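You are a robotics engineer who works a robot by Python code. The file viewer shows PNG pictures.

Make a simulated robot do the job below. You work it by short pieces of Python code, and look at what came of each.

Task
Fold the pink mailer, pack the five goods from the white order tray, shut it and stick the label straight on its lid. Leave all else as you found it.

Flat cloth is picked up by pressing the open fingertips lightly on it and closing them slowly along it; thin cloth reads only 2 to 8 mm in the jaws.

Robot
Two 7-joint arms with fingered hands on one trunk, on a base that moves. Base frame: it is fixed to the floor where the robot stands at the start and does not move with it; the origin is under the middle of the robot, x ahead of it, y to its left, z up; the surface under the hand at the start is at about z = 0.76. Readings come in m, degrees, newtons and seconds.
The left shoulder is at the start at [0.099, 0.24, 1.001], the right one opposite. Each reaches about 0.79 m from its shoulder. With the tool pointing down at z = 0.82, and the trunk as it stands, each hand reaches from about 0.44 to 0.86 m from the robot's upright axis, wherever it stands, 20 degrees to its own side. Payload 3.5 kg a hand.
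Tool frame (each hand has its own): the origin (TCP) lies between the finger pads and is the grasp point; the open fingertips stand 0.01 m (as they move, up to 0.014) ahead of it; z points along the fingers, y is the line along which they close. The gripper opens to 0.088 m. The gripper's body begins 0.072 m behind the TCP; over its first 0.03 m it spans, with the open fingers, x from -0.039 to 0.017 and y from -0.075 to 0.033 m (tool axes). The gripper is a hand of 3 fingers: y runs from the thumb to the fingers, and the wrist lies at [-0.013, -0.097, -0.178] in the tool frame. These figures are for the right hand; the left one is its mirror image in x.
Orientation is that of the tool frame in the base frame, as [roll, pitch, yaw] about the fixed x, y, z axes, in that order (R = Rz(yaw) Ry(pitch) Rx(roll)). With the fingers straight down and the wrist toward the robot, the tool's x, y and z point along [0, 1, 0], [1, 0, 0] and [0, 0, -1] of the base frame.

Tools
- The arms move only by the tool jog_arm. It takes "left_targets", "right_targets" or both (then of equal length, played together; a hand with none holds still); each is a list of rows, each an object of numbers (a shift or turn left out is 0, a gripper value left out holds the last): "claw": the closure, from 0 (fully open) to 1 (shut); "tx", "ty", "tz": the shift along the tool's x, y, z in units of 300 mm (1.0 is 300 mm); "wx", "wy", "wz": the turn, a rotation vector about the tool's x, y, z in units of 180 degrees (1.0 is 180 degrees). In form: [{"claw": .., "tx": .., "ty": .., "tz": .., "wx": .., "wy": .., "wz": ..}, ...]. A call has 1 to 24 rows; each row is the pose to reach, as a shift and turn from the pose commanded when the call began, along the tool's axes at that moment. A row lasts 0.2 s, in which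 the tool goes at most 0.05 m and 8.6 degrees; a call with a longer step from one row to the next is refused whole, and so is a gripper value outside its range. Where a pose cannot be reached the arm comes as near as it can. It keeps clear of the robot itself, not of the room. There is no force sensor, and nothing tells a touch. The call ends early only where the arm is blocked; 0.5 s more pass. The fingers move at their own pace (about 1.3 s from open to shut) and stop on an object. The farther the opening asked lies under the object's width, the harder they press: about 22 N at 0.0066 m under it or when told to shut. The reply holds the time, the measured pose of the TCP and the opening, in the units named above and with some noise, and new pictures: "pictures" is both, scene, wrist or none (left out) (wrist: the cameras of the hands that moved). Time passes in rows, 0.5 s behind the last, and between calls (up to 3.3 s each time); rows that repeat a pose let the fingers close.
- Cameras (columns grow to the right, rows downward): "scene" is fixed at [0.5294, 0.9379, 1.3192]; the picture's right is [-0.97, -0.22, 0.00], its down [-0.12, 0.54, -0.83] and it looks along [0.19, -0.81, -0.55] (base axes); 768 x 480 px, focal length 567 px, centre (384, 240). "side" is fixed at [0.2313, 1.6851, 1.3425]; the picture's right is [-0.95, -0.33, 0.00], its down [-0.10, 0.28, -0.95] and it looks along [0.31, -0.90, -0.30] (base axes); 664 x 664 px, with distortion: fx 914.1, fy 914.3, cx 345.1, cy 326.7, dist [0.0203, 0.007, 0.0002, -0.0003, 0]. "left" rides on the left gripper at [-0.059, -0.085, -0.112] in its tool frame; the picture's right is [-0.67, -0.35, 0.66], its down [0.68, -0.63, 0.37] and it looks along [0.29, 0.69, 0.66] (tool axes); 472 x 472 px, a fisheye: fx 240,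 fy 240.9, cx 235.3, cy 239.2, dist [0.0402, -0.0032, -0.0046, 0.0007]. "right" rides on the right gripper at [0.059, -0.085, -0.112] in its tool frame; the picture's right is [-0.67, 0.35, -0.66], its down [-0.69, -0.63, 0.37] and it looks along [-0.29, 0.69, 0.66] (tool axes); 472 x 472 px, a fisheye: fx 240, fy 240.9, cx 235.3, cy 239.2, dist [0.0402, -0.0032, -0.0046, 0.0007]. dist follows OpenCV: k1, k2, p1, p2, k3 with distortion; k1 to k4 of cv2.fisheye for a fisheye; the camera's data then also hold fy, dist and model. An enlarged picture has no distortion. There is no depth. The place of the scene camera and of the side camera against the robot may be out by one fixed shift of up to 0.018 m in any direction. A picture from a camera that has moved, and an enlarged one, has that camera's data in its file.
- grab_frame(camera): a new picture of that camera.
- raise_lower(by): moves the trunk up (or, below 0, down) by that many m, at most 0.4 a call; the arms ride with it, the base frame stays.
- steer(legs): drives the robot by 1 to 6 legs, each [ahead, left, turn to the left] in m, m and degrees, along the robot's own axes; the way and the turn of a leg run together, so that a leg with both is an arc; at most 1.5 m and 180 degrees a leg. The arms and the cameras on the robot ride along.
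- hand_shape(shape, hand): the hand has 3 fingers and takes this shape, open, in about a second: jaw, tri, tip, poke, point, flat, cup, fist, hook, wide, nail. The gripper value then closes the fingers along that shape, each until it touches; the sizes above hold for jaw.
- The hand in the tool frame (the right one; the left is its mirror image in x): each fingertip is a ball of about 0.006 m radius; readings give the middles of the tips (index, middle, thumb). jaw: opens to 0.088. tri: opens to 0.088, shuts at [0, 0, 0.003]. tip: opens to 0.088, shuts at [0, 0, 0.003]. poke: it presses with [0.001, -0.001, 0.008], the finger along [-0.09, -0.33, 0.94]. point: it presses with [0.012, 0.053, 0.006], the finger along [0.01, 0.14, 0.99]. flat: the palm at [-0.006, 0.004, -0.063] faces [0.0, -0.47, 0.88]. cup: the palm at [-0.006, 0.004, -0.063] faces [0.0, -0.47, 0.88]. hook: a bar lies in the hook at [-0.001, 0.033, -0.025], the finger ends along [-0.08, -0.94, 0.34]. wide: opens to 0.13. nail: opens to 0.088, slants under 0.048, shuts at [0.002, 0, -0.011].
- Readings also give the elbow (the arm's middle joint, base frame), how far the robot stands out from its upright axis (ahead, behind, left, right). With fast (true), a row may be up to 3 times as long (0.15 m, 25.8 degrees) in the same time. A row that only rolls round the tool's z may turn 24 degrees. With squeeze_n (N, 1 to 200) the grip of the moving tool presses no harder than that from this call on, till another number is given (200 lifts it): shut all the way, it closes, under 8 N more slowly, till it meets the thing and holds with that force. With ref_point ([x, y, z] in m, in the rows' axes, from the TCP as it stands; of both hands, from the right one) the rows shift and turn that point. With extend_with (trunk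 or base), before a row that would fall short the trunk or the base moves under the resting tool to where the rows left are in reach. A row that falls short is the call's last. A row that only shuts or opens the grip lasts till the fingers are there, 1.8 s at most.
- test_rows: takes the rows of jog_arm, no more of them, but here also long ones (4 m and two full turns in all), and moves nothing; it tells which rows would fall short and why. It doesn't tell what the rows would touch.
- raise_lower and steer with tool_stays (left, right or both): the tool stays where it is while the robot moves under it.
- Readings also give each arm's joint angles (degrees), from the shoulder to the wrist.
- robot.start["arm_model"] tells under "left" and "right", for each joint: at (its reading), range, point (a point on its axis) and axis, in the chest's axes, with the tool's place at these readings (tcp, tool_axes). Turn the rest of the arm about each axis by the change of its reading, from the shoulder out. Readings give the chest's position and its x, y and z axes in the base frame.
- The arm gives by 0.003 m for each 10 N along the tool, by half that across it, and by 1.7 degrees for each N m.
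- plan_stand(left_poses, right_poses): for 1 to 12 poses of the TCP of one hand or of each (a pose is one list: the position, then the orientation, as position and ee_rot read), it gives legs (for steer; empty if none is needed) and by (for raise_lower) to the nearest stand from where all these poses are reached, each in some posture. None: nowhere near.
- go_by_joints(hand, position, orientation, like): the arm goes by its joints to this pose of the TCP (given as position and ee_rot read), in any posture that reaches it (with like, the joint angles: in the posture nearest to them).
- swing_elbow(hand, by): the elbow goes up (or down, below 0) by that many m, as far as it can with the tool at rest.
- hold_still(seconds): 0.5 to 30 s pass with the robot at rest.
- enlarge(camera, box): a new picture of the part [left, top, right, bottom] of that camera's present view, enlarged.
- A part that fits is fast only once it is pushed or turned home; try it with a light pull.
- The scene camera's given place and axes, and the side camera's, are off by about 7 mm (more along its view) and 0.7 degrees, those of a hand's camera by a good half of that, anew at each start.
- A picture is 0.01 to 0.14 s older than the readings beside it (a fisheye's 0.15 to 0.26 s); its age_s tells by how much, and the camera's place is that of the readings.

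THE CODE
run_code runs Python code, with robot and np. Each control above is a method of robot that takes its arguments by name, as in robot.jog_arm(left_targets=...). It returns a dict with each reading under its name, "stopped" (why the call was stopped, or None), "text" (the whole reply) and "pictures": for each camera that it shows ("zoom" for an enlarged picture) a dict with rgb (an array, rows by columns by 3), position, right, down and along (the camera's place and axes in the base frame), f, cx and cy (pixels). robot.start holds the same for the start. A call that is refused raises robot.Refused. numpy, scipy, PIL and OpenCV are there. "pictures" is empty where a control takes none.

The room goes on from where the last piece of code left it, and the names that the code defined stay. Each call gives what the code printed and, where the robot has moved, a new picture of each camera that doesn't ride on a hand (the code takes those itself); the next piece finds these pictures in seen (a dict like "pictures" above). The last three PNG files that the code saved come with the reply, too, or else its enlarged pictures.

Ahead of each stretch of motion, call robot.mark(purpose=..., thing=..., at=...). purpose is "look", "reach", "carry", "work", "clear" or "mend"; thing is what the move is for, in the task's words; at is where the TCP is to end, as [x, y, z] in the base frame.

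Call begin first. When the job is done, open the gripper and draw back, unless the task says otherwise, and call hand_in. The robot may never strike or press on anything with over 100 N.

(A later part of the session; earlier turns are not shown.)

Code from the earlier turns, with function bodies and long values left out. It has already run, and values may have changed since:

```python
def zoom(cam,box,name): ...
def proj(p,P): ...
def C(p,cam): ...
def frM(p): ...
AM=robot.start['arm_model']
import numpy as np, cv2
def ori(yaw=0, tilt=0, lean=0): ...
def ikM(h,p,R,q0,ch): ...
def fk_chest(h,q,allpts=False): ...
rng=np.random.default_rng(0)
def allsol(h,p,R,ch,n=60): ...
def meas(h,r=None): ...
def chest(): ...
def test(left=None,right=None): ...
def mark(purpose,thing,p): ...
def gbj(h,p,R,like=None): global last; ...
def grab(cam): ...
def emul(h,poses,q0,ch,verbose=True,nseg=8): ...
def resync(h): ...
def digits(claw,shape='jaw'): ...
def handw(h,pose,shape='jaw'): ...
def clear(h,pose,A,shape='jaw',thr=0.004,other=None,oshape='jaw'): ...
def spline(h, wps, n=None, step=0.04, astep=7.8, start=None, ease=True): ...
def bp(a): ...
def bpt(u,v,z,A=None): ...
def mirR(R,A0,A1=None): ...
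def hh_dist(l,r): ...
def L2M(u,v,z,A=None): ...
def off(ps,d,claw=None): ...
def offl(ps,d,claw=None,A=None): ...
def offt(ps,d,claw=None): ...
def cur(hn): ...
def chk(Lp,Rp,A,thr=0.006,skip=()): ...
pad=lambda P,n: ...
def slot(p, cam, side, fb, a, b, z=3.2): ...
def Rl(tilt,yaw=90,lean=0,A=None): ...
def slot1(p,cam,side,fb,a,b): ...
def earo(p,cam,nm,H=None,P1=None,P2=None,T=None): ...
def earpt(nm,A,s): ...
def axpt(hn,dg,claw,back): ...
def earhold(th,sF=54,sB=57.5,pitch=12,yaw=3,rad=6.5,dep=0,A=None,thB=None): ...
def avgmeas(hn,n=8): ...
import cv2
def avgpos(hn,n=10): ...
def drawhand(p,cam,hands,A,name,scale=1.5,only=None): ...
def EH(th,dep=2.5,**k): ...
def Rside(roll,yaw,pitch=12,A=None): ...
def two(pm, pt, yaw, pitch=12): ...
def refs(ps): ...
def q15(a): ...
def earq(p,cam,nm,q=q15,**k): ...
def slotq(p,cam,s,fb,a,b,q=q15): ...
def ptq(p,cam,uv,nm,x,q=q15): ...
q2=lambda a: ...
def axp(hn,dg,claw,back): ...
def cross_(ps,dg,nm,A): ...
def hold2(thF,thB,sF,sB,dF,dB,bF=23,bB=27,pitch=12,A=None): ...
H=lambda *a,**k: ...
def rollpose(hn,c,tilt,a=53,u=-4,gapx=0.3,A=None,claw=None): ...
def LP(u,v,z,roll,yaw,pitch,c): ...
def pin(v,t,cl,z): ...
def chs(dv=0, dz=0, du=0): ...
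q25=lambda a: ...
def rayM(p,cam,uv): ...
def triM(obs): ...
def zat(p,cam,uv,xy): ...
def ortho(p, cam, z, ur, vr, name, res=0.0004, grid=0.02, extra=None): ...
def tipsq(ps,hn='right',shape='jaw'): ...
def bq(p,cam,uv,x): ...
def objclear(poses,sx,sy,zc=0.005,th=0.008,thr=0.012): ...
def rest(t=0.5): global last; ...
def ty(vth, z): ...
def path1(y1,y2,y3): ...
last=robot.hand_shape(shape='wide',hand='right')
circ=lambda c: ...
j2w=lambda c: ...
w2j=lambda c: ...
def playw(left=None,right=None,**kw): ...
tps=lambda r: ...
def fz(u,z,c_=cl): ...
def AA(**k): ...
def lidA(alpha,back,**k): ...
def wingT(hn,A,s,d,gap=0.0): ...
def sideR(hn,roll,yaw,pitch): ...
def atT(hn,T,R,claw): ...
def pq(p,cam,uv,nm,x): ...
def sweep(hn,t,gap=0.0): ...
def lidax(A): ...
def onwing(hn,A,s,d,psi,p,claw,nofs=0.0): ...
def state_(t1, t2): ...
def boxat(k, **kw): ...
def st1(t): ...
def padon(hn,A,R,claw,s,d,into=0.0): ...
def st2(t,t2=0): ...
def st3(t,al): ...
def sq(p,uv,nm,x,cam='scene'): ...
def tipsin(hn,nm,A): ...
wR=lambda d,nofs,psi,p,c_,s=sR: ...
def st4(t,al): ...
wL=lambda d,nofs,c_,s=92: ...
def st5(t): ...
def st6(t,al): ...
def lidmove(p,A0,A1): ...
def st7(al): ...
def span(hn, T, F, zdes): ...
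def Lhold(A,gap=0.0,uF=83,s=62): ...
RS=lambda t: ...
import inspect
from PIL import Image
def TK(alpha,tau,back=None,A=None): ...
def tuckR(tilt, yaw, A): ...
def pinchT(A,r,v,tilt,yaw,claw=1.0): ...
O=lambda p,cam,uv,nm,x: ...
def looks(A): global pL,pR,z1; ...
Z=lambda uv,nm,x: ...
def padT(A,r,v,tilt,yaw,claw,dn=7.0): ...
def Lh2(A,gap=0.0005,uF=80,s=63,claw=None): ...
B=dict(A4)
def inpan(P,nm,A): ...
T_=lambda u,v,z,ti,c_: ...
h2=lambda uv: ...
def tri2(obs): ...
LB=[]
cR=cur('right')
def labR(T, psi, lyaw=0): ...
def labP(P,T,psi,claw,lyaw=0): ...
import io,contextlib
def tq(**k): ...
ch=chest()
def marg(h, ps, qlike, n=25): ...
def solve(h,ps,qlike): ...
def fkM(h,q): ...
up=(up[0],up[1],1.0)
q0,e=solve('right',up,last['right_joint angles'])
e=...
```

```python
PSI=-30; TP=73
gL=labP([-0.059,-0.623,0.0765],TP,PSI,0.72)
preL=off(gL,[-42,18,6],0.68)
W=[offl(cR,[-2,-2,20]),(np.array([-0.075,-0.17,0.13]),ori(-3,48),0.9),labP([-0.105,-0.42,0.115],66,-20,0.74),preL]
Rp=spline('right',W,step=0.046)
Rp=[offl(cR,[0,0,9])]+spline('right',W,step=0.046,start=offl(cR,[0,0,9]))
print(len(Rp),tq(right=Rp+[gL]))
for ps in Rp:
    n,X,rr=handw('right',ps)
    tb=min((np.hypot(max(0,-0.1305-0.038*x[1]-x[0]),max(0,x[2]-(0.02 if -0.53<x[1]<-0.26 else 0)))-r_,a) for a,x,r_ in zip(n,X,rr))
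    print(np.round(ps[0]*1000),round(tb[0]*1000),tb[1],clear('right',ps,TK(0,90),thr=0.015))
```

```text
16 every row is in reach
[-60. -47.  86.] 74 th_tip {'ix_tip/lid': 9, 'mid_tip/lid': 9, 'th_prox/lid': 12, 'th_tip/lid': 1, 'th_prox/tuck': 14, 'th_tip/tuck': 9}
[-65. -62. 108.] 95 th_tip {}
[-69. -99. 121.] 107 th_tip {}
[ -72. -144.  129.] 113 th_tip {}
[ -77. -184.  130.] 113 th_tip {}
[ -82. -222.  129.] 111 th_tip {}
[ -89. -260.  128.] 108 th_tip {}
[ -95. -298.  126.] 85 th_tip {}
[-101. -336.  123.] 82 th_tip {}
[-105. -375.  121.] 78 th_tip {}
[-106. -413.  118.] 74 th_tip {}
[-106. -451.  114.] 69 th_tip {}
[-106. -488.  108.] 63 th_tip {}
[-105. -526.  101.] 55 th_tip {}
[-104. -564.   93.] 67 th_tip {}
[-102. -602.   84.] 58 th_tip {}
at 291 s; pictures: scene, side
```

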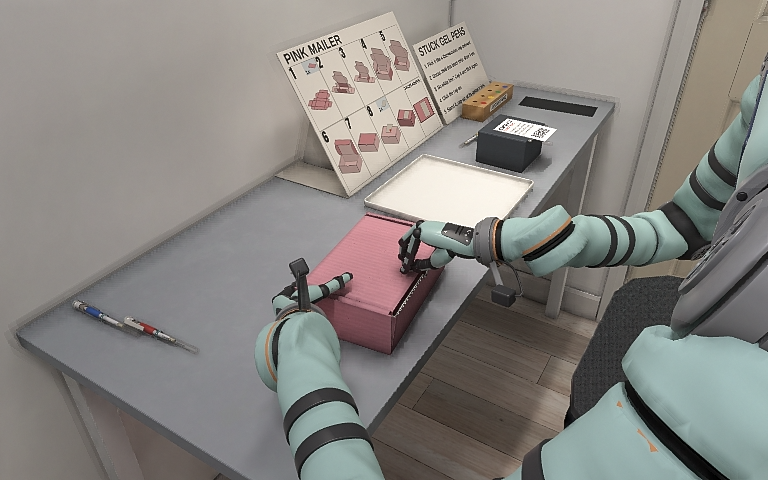

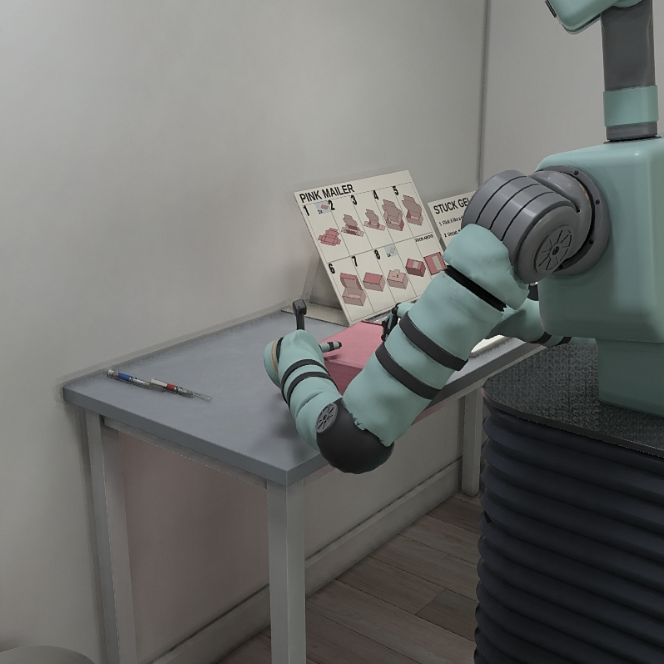

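```python
mark('reach','label',preL[0])
Rq=Rp[:-1]+[off(preL,[0,8,2]),preL]
r=playw(right=Rq)
print(r['stopped'])
z1=zoom('scene',[270,160,490,370],'z1.png'); Image.fromarray(z1['rgb']).resize((1536,960),Image.LANCZOS).save('z1.png')
za=zoom('scene',[465,100,595,190],'za.png'); Image.fromarray(za['rgb']).resize((1536,960),Image.LANCZOS).save('za.png')
pR=grab('right'); Image.fromarray(pR['rgb']).resize((944,944),Image.LANCZOS).save('r.png')
```

```text
left p [25.6 34.8 68.5] dev [ 0.3 -0.7  0.6] rot dev 0.3 w 0.0775 q [29.0, 29.8, -31.1, 91.5, 72.5, -34.2, 86.9] elb [-0.32  0.35  0.13] 
    tips [[64.7, 35.9, 52.8], [60.3, 37.2, 39.9], [-13.1, 27.1, 89.5]]
right p [-103.4 -601.    84.9] dev [-1.3  0.7  0.5] rot dev 0.3 w 0.0282 q [-12.6, 57.2, -13.7, 85.3, -76.0, -72.5, 167.3] elb [-0.52 -0.5   0.21] 
    tips [[-91.9, -597.8, 102.5], [-100.4, -610.6, 104.3], [-107.4, -602.5, 65.2]]
None
at 295 s; pictures: scene, side, z1.png, za.png, r.png
```

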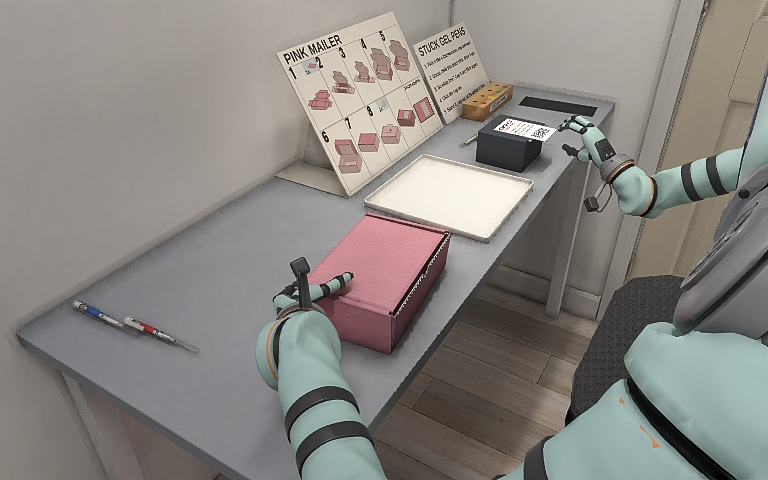

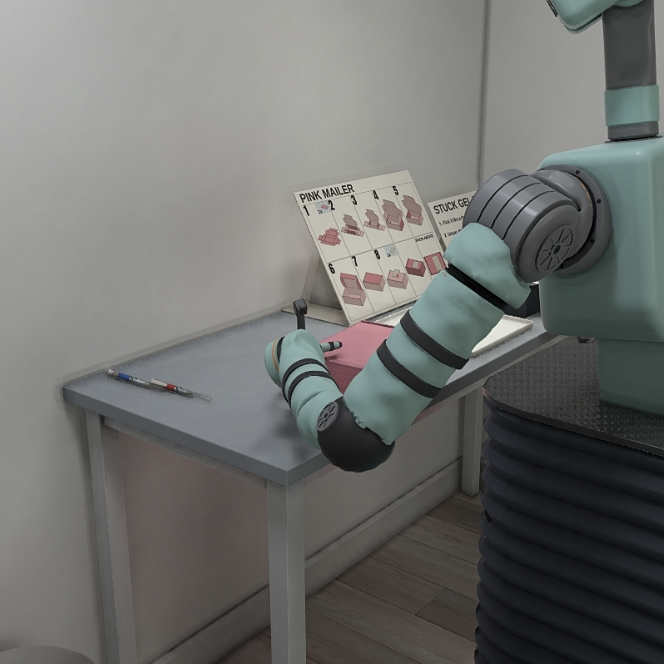

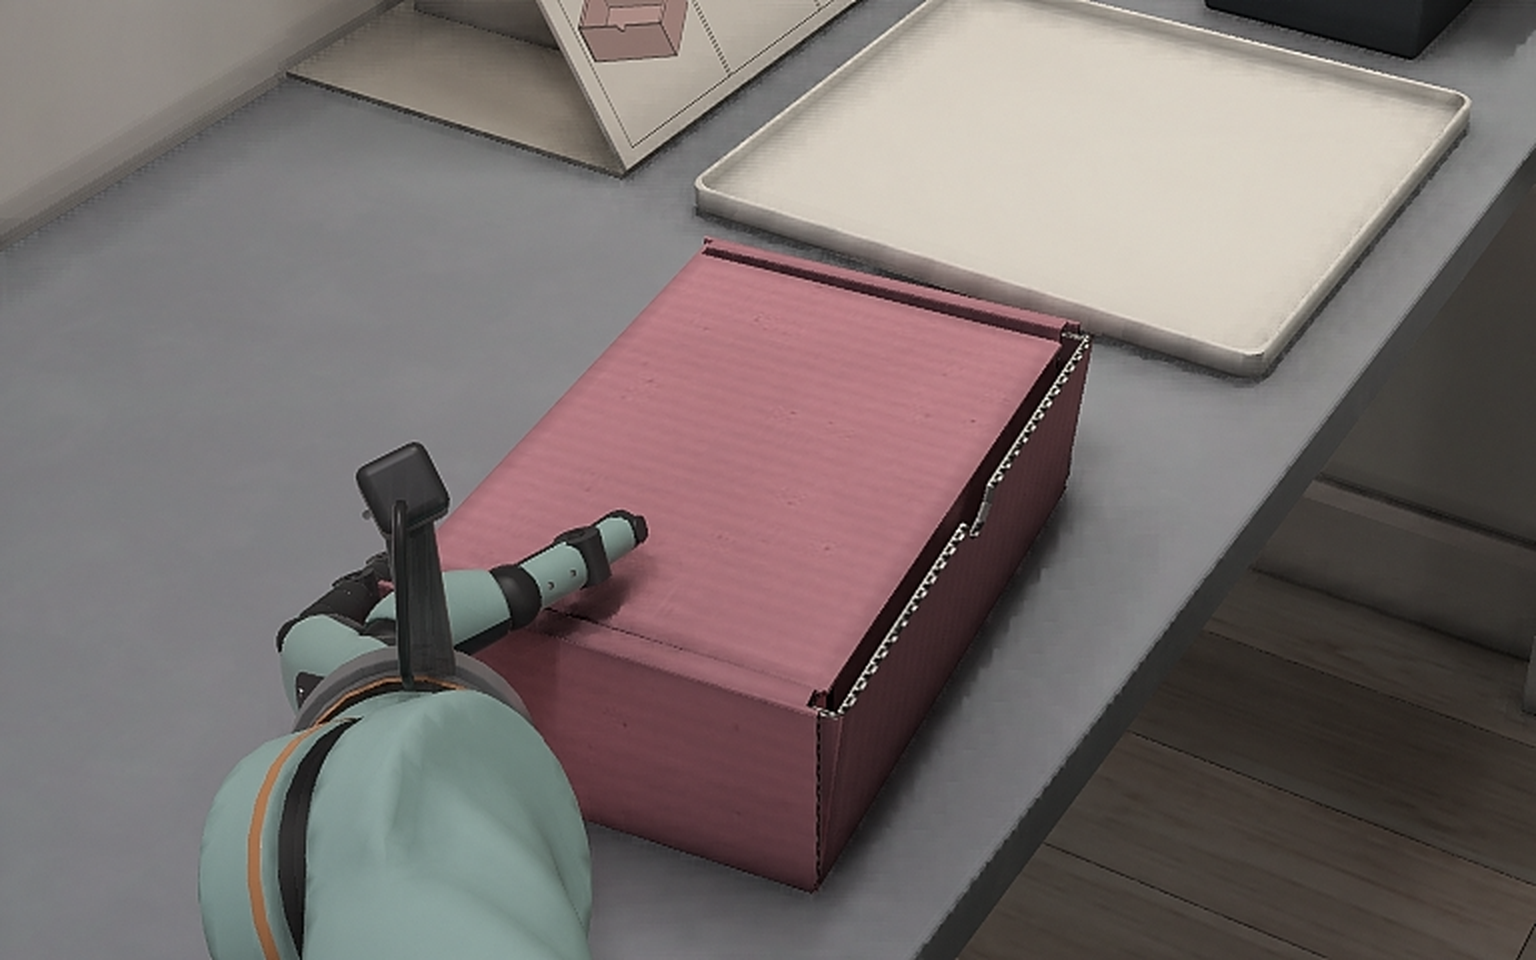

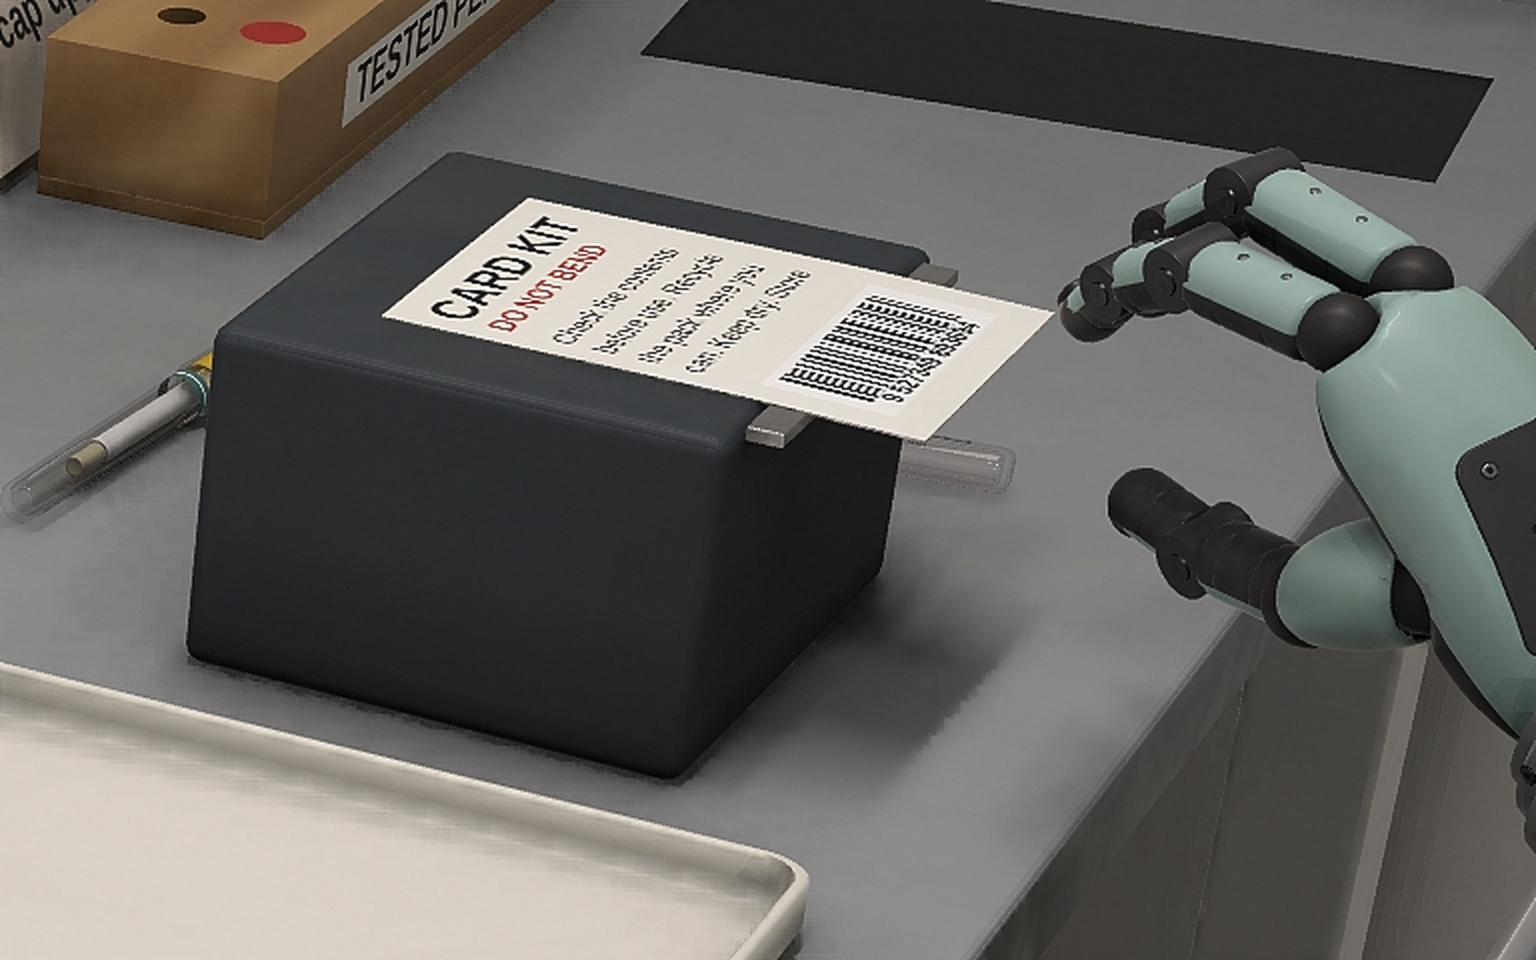

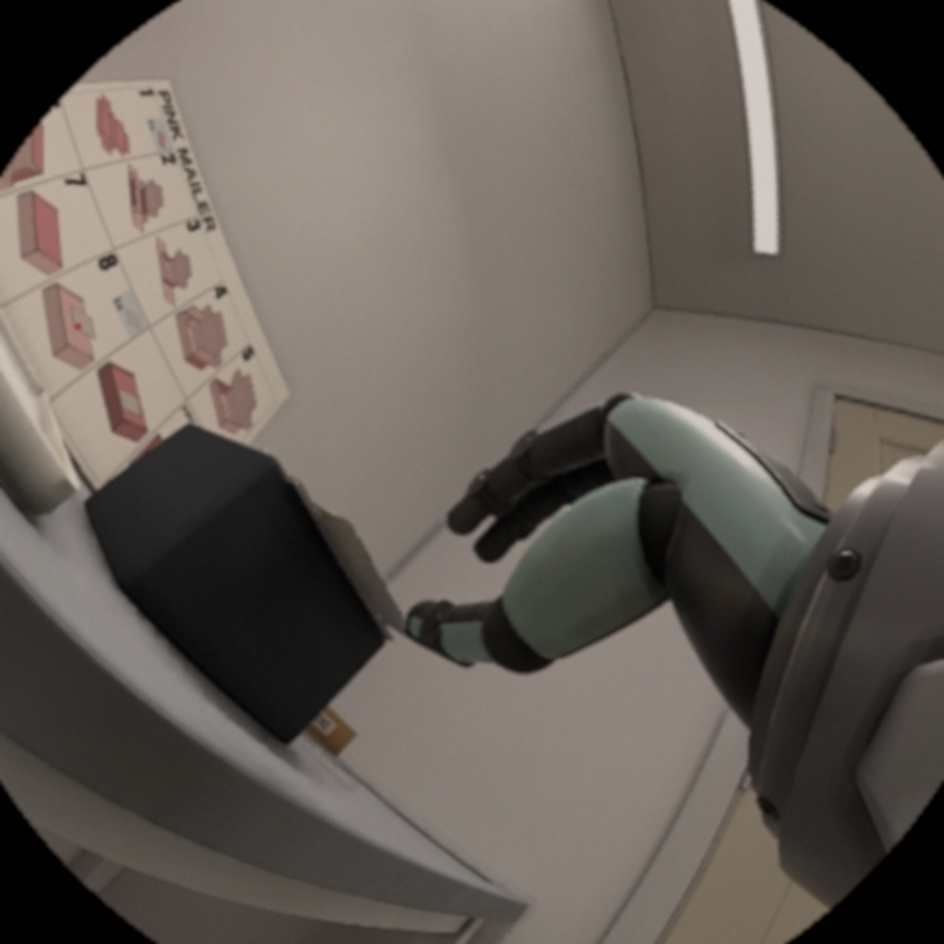

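```python
zr=zoom('right',[125,220,235,330],'zr.png')
def mk(p,cam,pts,name,sc=2):
    im=cv2.resize(np.ascontiguousarray(p['rgb']),None,fx=sc,fy=sc,interpolation=cv2.INTER_CUBIC)
    im=np.clip((im/255.)**0.75*255,0,255).astype(np.uint8)
    for x in pts:
        uv=(np.array(proj(C(p,cam),frM(np.array(x)))[0])+.5)*sc-.5; cv2.drawMarker(im,tuple(np.round(uv).astype(int).tolist()),(0,255,0),cv2.MARKER_CROSS,12,1)
    Image.fromarray(im).save(name)
pR_,RR_=meas('right'); tips=[pR_+RR_@np.array(t) for t in last['right_fingertips']]
mk(zr,'right',LB+tips,'zr.png'); mk(za,'scene',LB+tips,'za.png')
```

```text
at 295 s; pictures: zr.png, za.png
```

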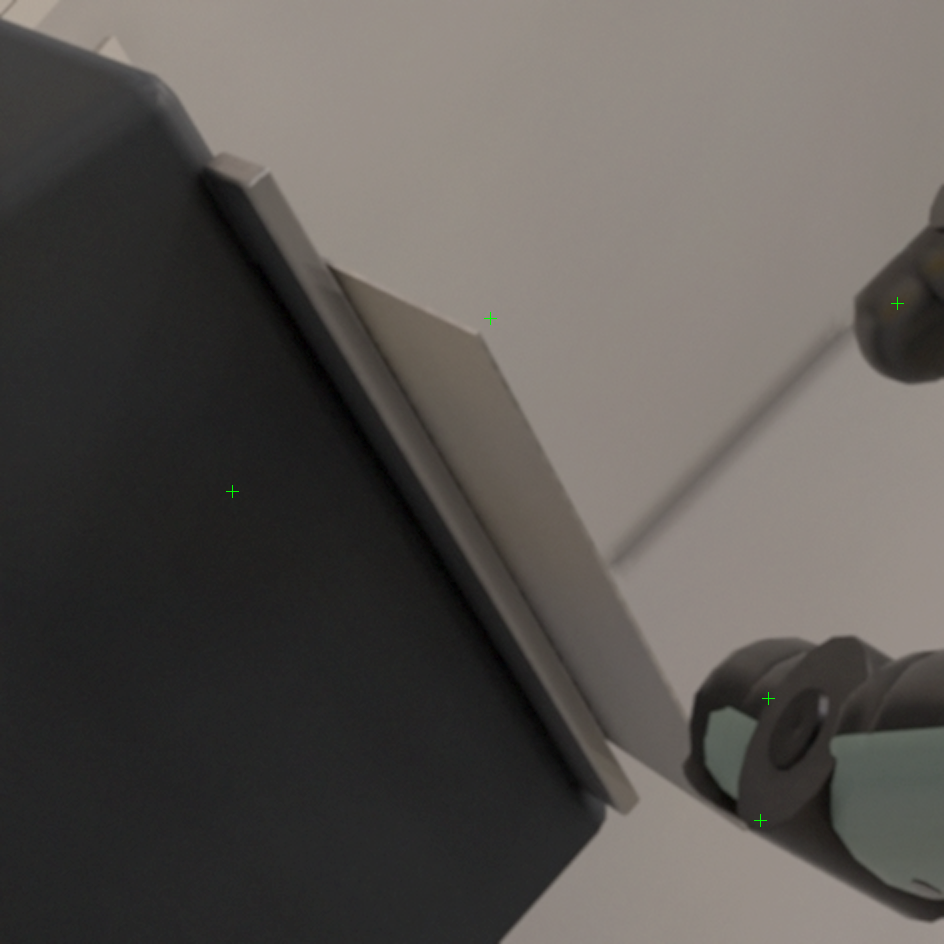

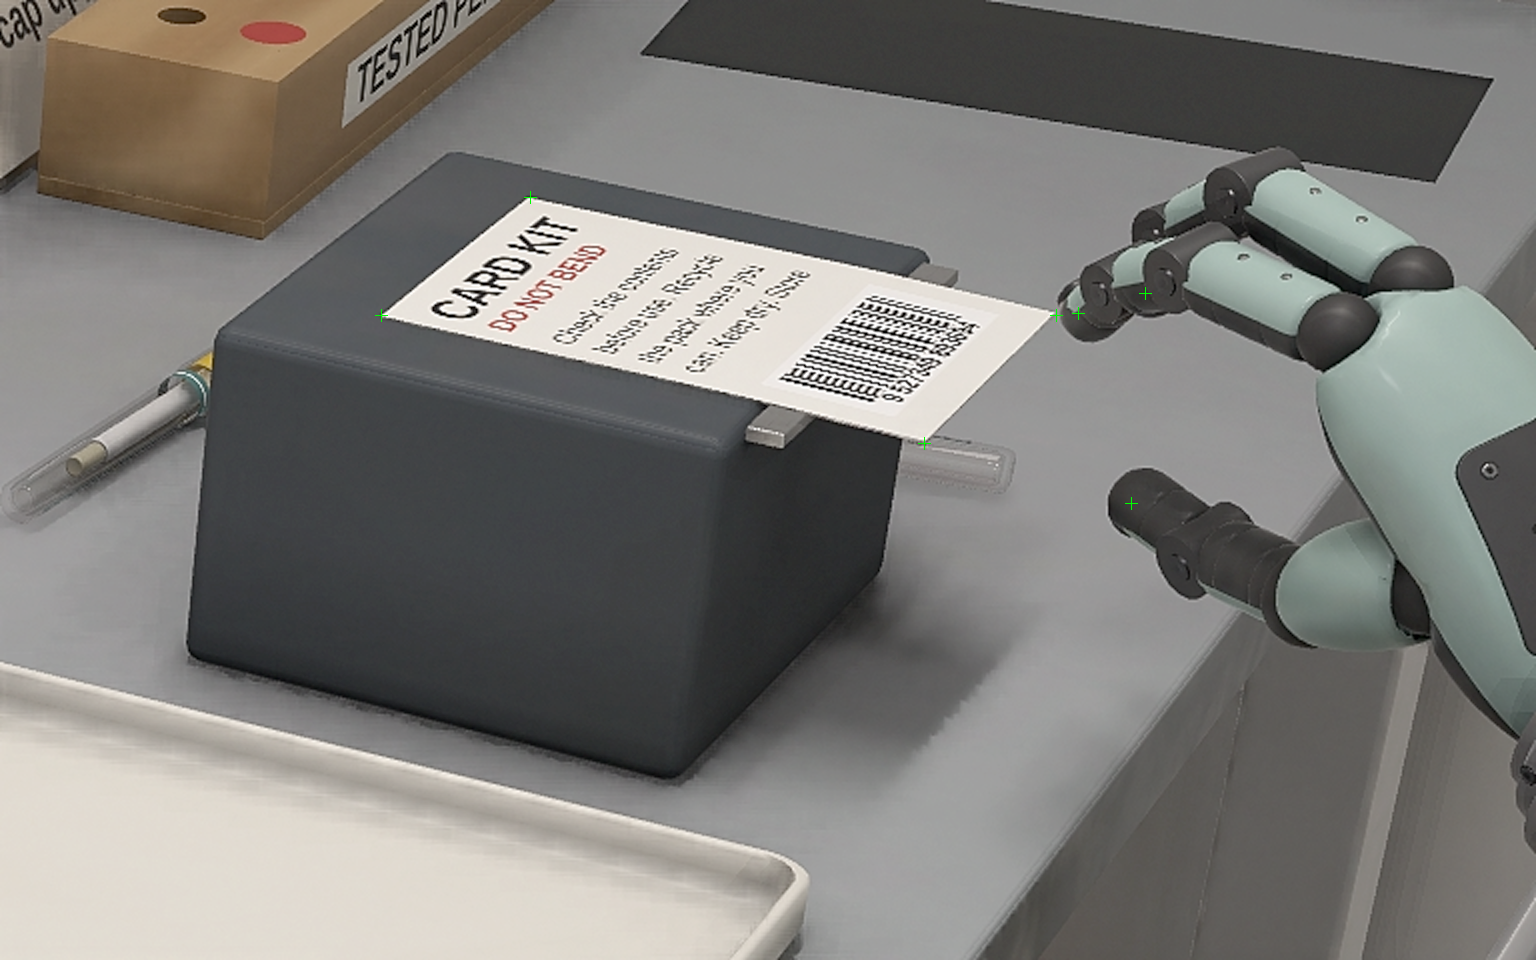

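```python
NL,e=tri2([(za,'scene',h2((925,442))),(zr,'right',h2((482,334)))]); print(NL*1000,e)
NR,e=tri2([(za,'scene',h2((1057,314))),(zr,'right',h2((748,828)))]); print(NR*1000,e)
bar,e=tri2([(za,'scene',h2((783,432))),(zr,'right',h2((271,171)))]); print(bar*1000,e)
resync('right')
mid=(NL+NR)/2
gL=labP(mid+[0.0135,0,0.0008],TP,PSI,0.74)
Rp=[off(gL,[-22,10,2.5],0.70),off(gL,[-6,2.5,0.5],0.73),gL]
print(gL[0],tq(right=Rp+[off(gL,[0,0,10]),off(gL,[3,0,40])]))
for ps in Rp:
    n,X,rr=handw('right',ps)
    tb=min((np.hypot(max(0,-0.1305-0.038*x[1]-x[0]),max(0,x[2]))-r_,a) for a,x,r_ in zip(n,X,rr)); print(round(tb[0]*1000),tb[1],[np.round((ps[0]+ps[1]@digits(ps[2])[k][3]/1000)*1000) for k in ('ix','mid','th')])
```

```text
[ -69.901 -585.305   74.843] [-0.5    0.37   0.088  0.01 ]
[ -69.316 -661.149   74.785] [-1.021  0.453  0.196  0.036]
[ -45.235 -573.334   74.879] [-0.807  0.774  0.159  0.01 ]
[-0.057 -0.62   0.078] every row is in reach
44 cam [array([ -69., -607.,   96.]), array([ -75., -619.,   99.]), array([ -83., -611.,   60.])]
28 cam [array([ -53., -615.,   93.]), array([ -60., -627.,   96.]), array([ -67., -619.,   60.])]
22 cam [array([ -47., -617.,   92.]), array([ -54., -629.,   95.]), array([ -61., -621.,   59.])]
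at 295 s; pictures: scene, side
```

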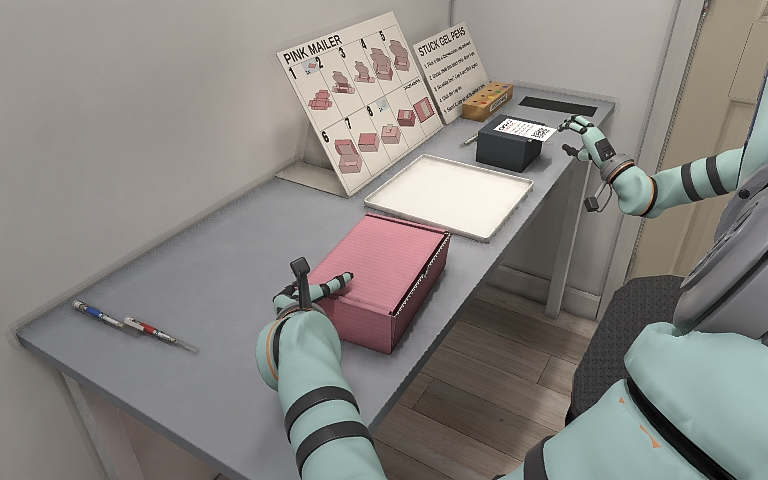

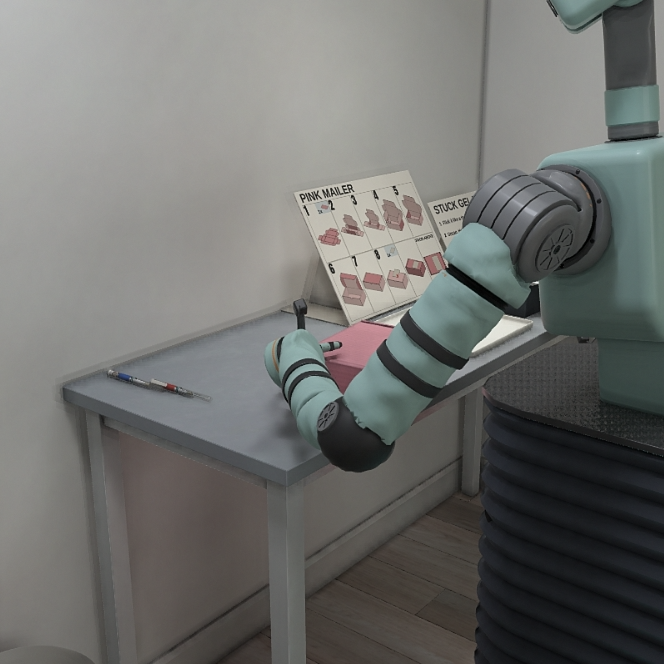

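```python
mark('reach','label',gL[0])
r=playw(right=Rp+[(gL[0],gL[1],1.0)],squeeze_n=10)
print(r['stopped'],last['right_fingertips'])
za=zoom('scene',[465,100,595,190],'za.png'); mk(za,'scene',LB,'za.png')
zr=zoom('right',[150,220,290,360],'zr.png'); mk(zr,'right',[NL,NR],'zr.png')
```

```text
left p [25.6 34.8 68.5] dev [ 0.3 -0.7  0.6] rot dev 0.3 w 0.0775 q [29.0, 29.8, -31.1, 91.5, 72.5, -34.2, 86.9] elb [-0.32  0.35  0.13] 
    tips [[64.7, 35.9, 52.8], [60.3, 37.2, 39.9], [-13.1, 27.1, 89.5]]
right p [ -58.5 -619.5   78.2] dev [-1.3  0.4  0.7] rot dev 0.2 w 0.0 q [-2.2, 56.2, -17.0, 74.2, -78.6, -68.8, 170.1] elb [-0.47 -0.5   0.2 ] 
    tips [[-52.4, -617.4, 79.8], [-58.8, -629.7, 81.0], [-57.9, -620.9, 70.9]]
None [[0.0045, 0.0033, 0.0036], [-0.0094, 0.0026, 0.0041], [0.0002, -0.0068, 0.003]]
at 298 s; pictures: scene, side, za.png, zr.png
```

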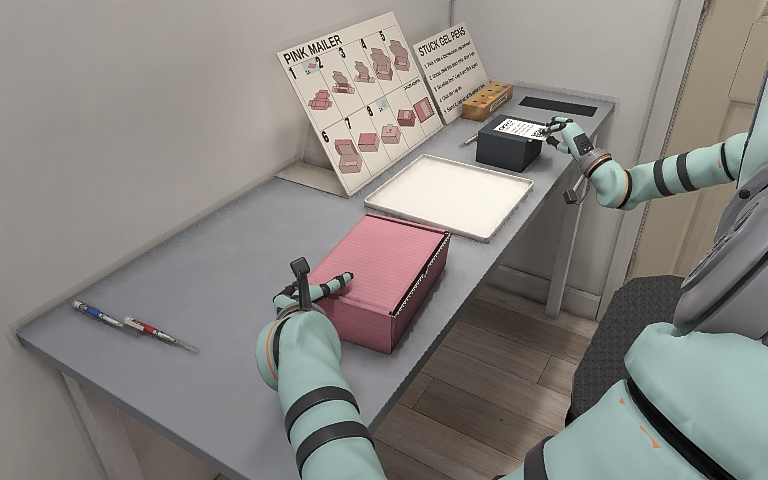

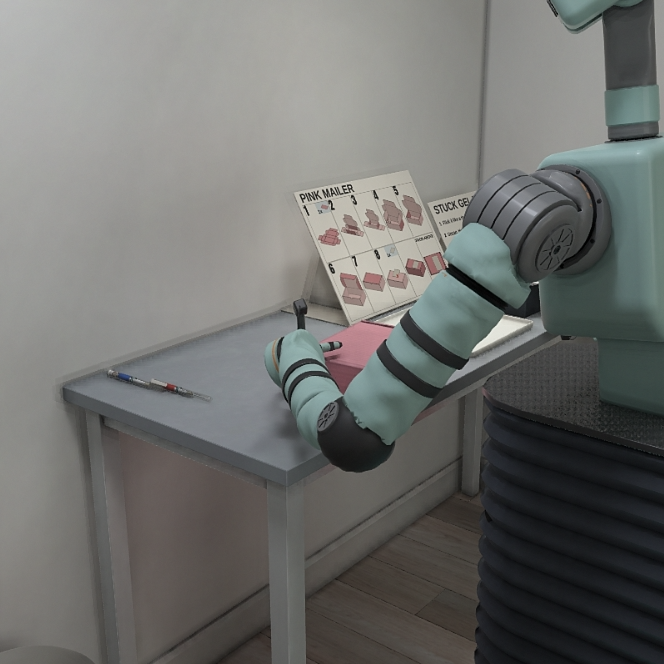

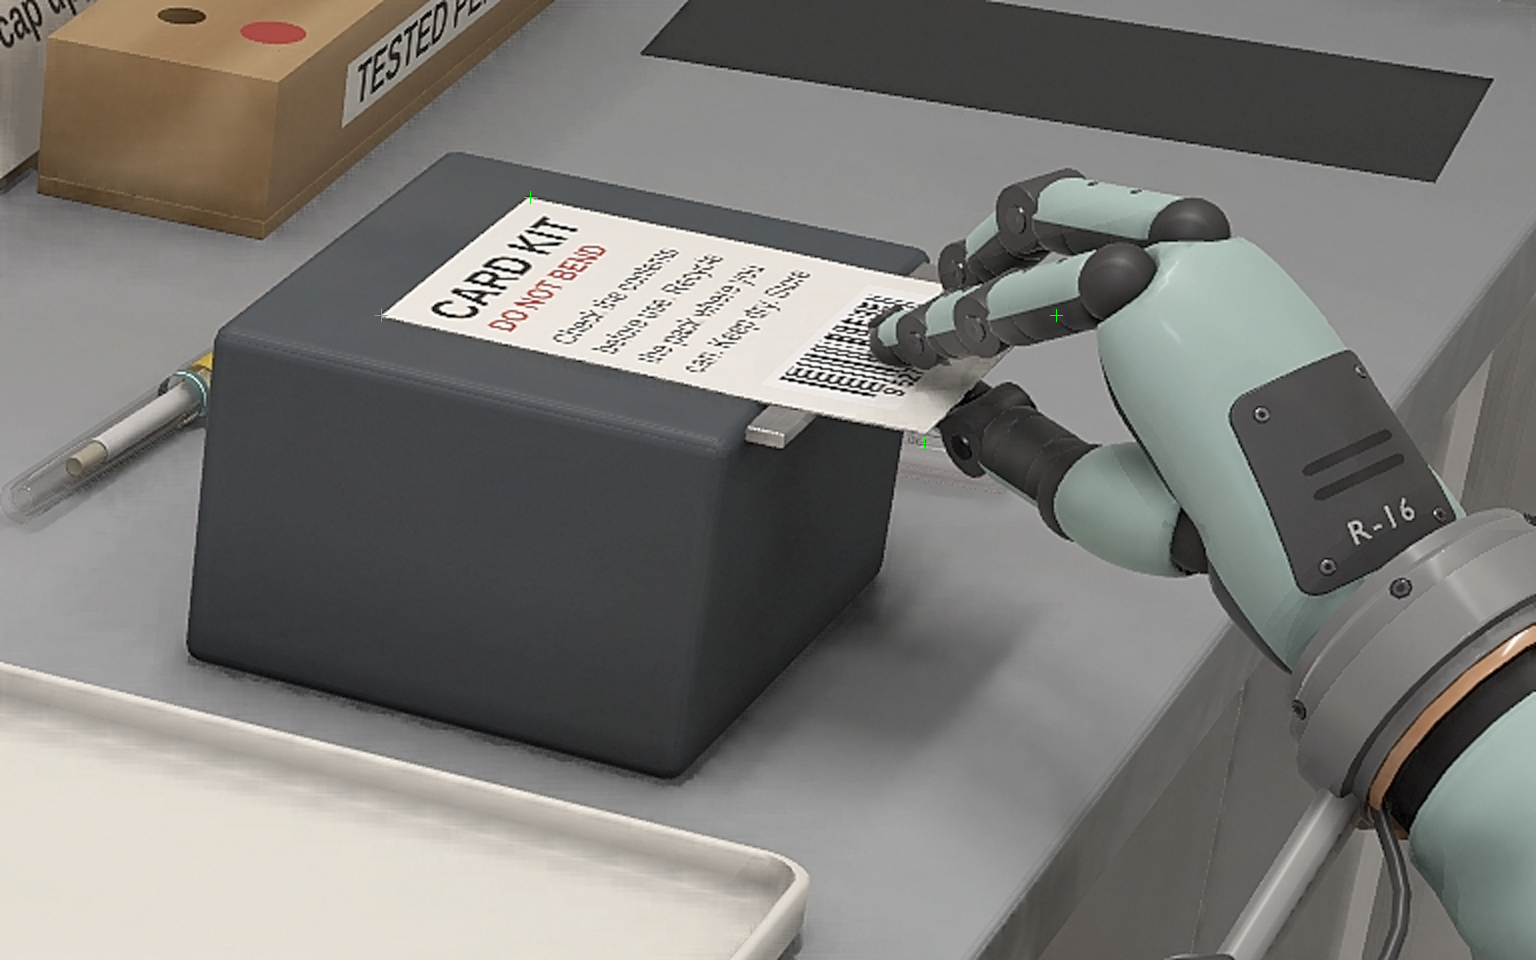

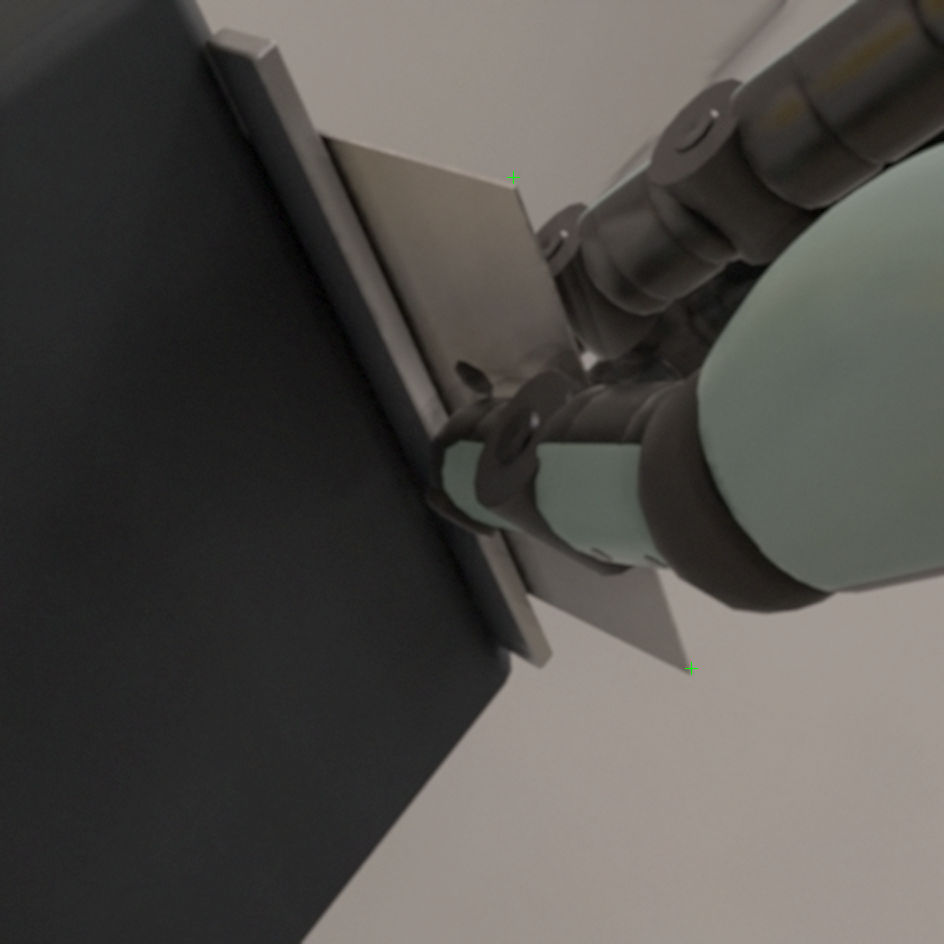

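```python
resync('right'); g=cur('right')
Rp=[off(g,d) for d in ([0.7,0,7],[3.5,0,19],[9,0,34],[14,0,50],[17,0,68],[15,0,88],[10,4,100])]
print(tq(right=Rp))
mark('carry','label',Rp[-1][0])
r=playw(right=Rp+[Rp[-1]])
print(r['stopped'],last['right_fingertips'])
za=zoom('scene',[455,50,625,180],'za.png'); mk(za,'scene',LB,'za.png')
pR=grab('right'); mk(pR,'right',[],'r.png')
zc=zoom('left',[375,290,470,395],'zc.png'); mk(zc,'left',[],'zc.png')
```

```text
every row is in reach
left p [25.5 34.9 68.5] dev [ 0.1 -0.6  0.6] rot dev 0.3 w 0.0775 q [29.0, 29.9, -31.1, 91.6, 72.4, -34.2, 87.0] elb [-0.32  0.35  0.13] 
    tips [[64.5, 36.0, 52.8], [60.1, 37.3, 39.9], [-13.3, 27.3, 89.5]]
right p [ -48.6 -617.2  177.8] dev [-0.1 -1.6 -0.4] rot dev 0.3 w 0.0 q [-10.5, 67.2, -6.9, 93.2, -64.2, -62.3, 154.8] elb [-0.49 -0.53  0.26] 
    tips [[-43.2, -614.5, 179.4], [-49.5, -626.5, 181.5], [-47.7, -617.8, 171.9]]
None [[0.0046, 0.0031, 0.0027], [-0.0091, 0.0032, 0.0029], [0.0007, -0.0054, 0.0025]]
at 300 s; pictures: scene, side, za.png, r.png, zc.png
```

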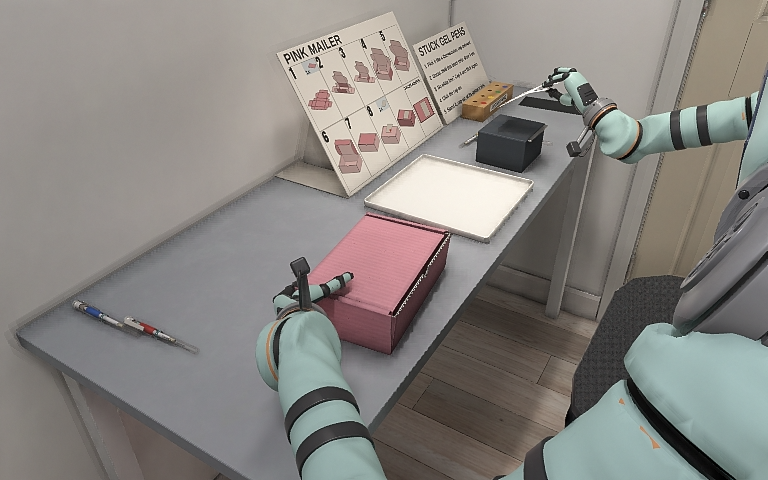

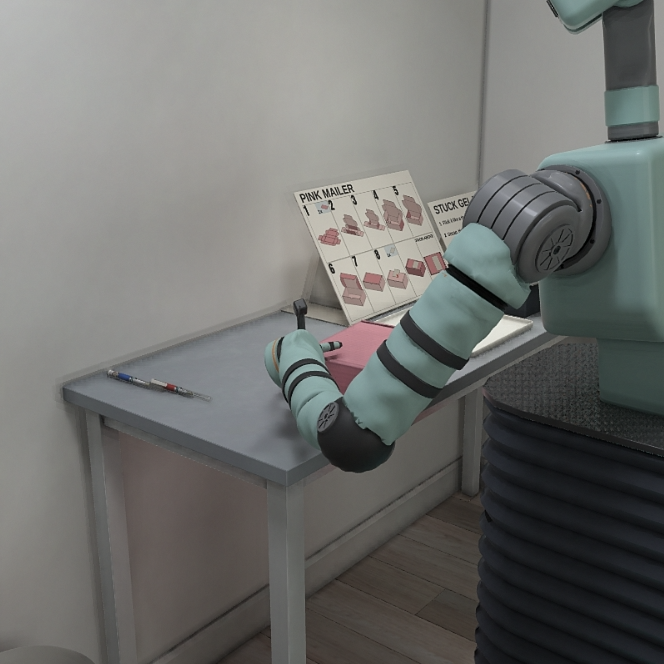

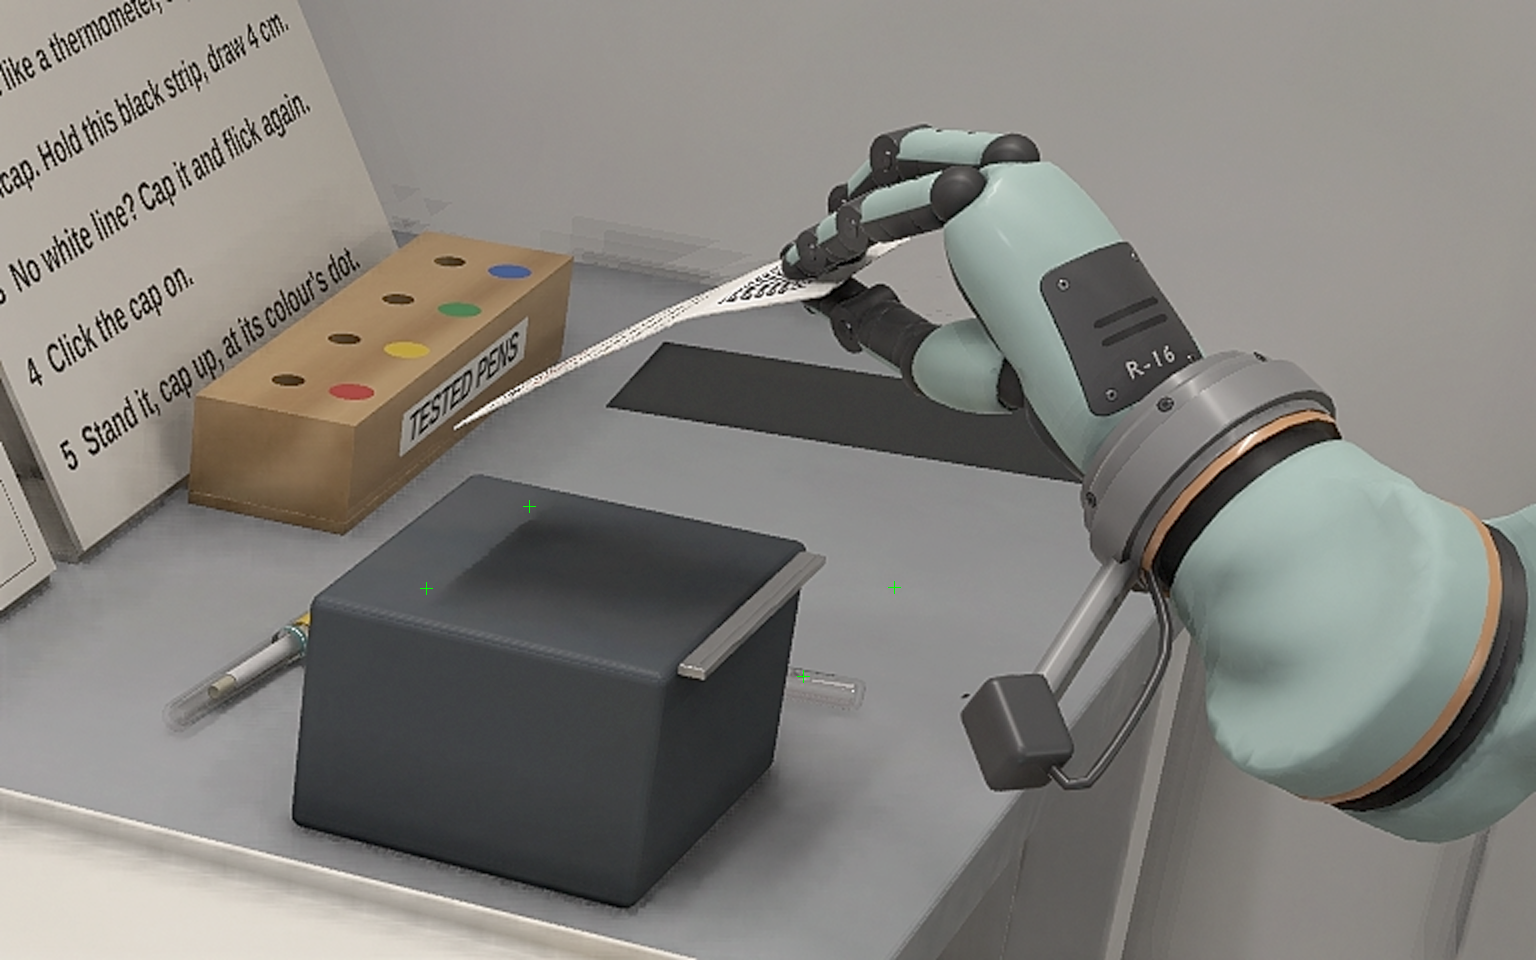

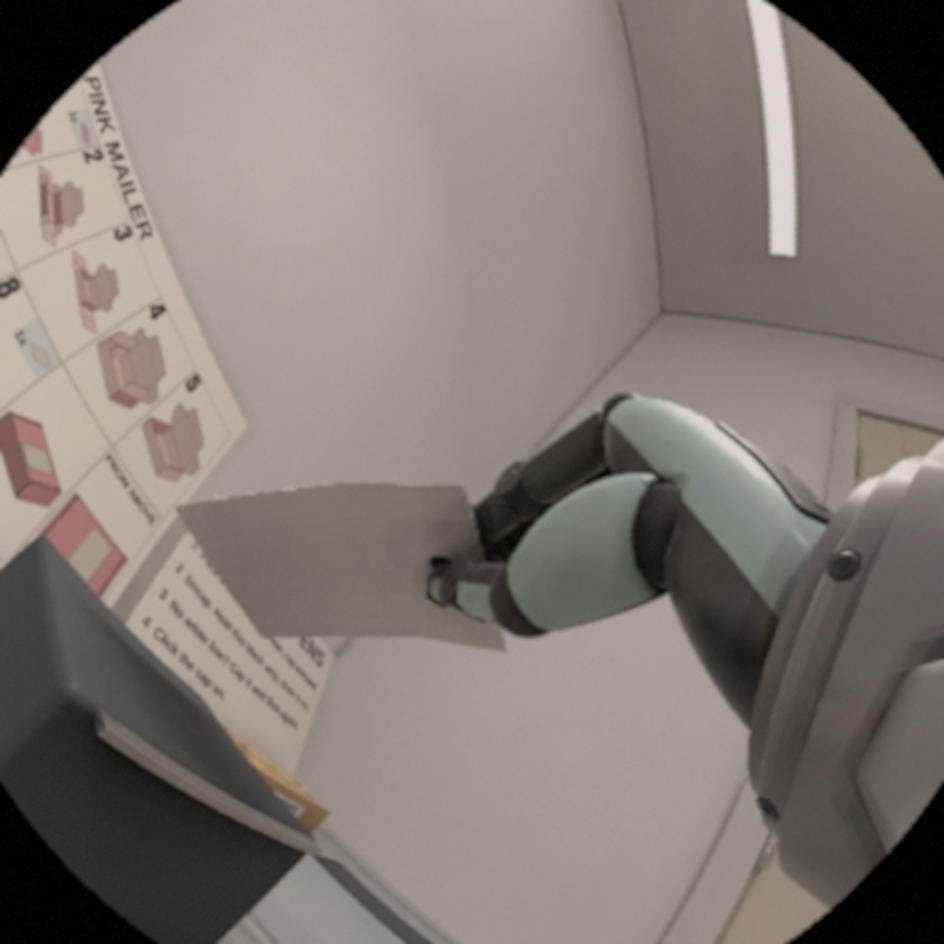

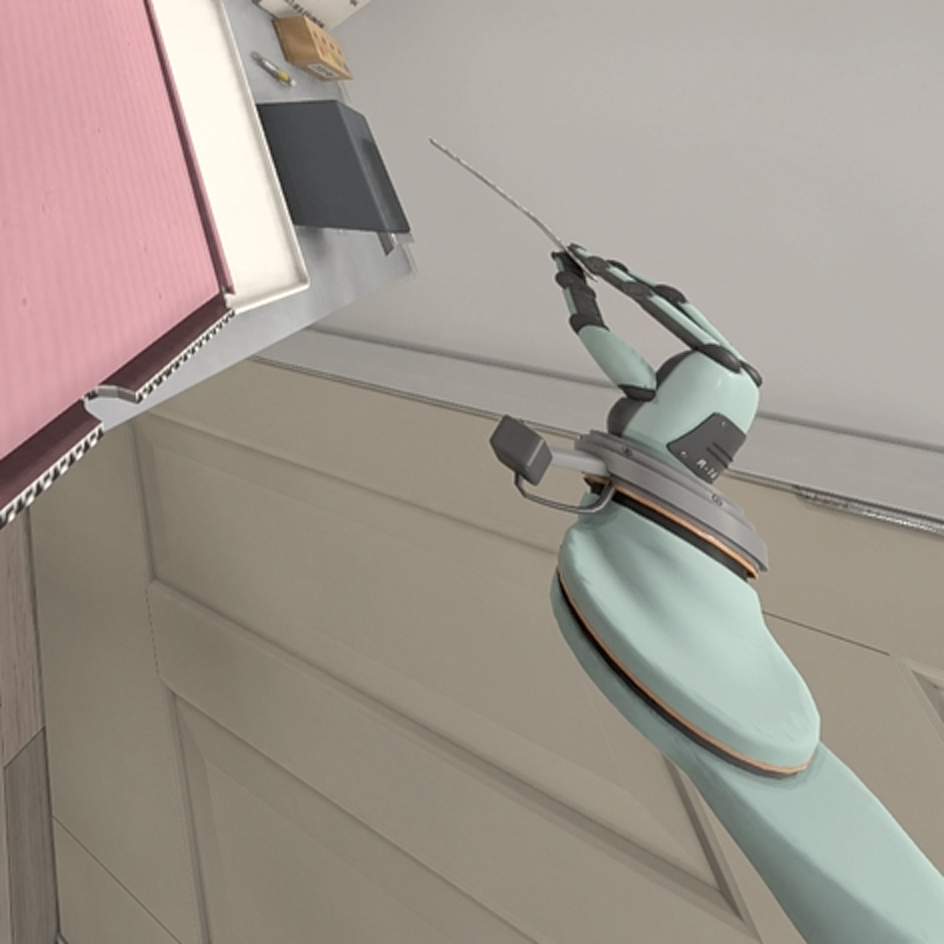

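```python
zr=zoom('right',[80,190,270,380],'zr.png'); mk(zr,'right',[],'zr.png',3)
```

```text
at 300 s; pictures: zr.png
```

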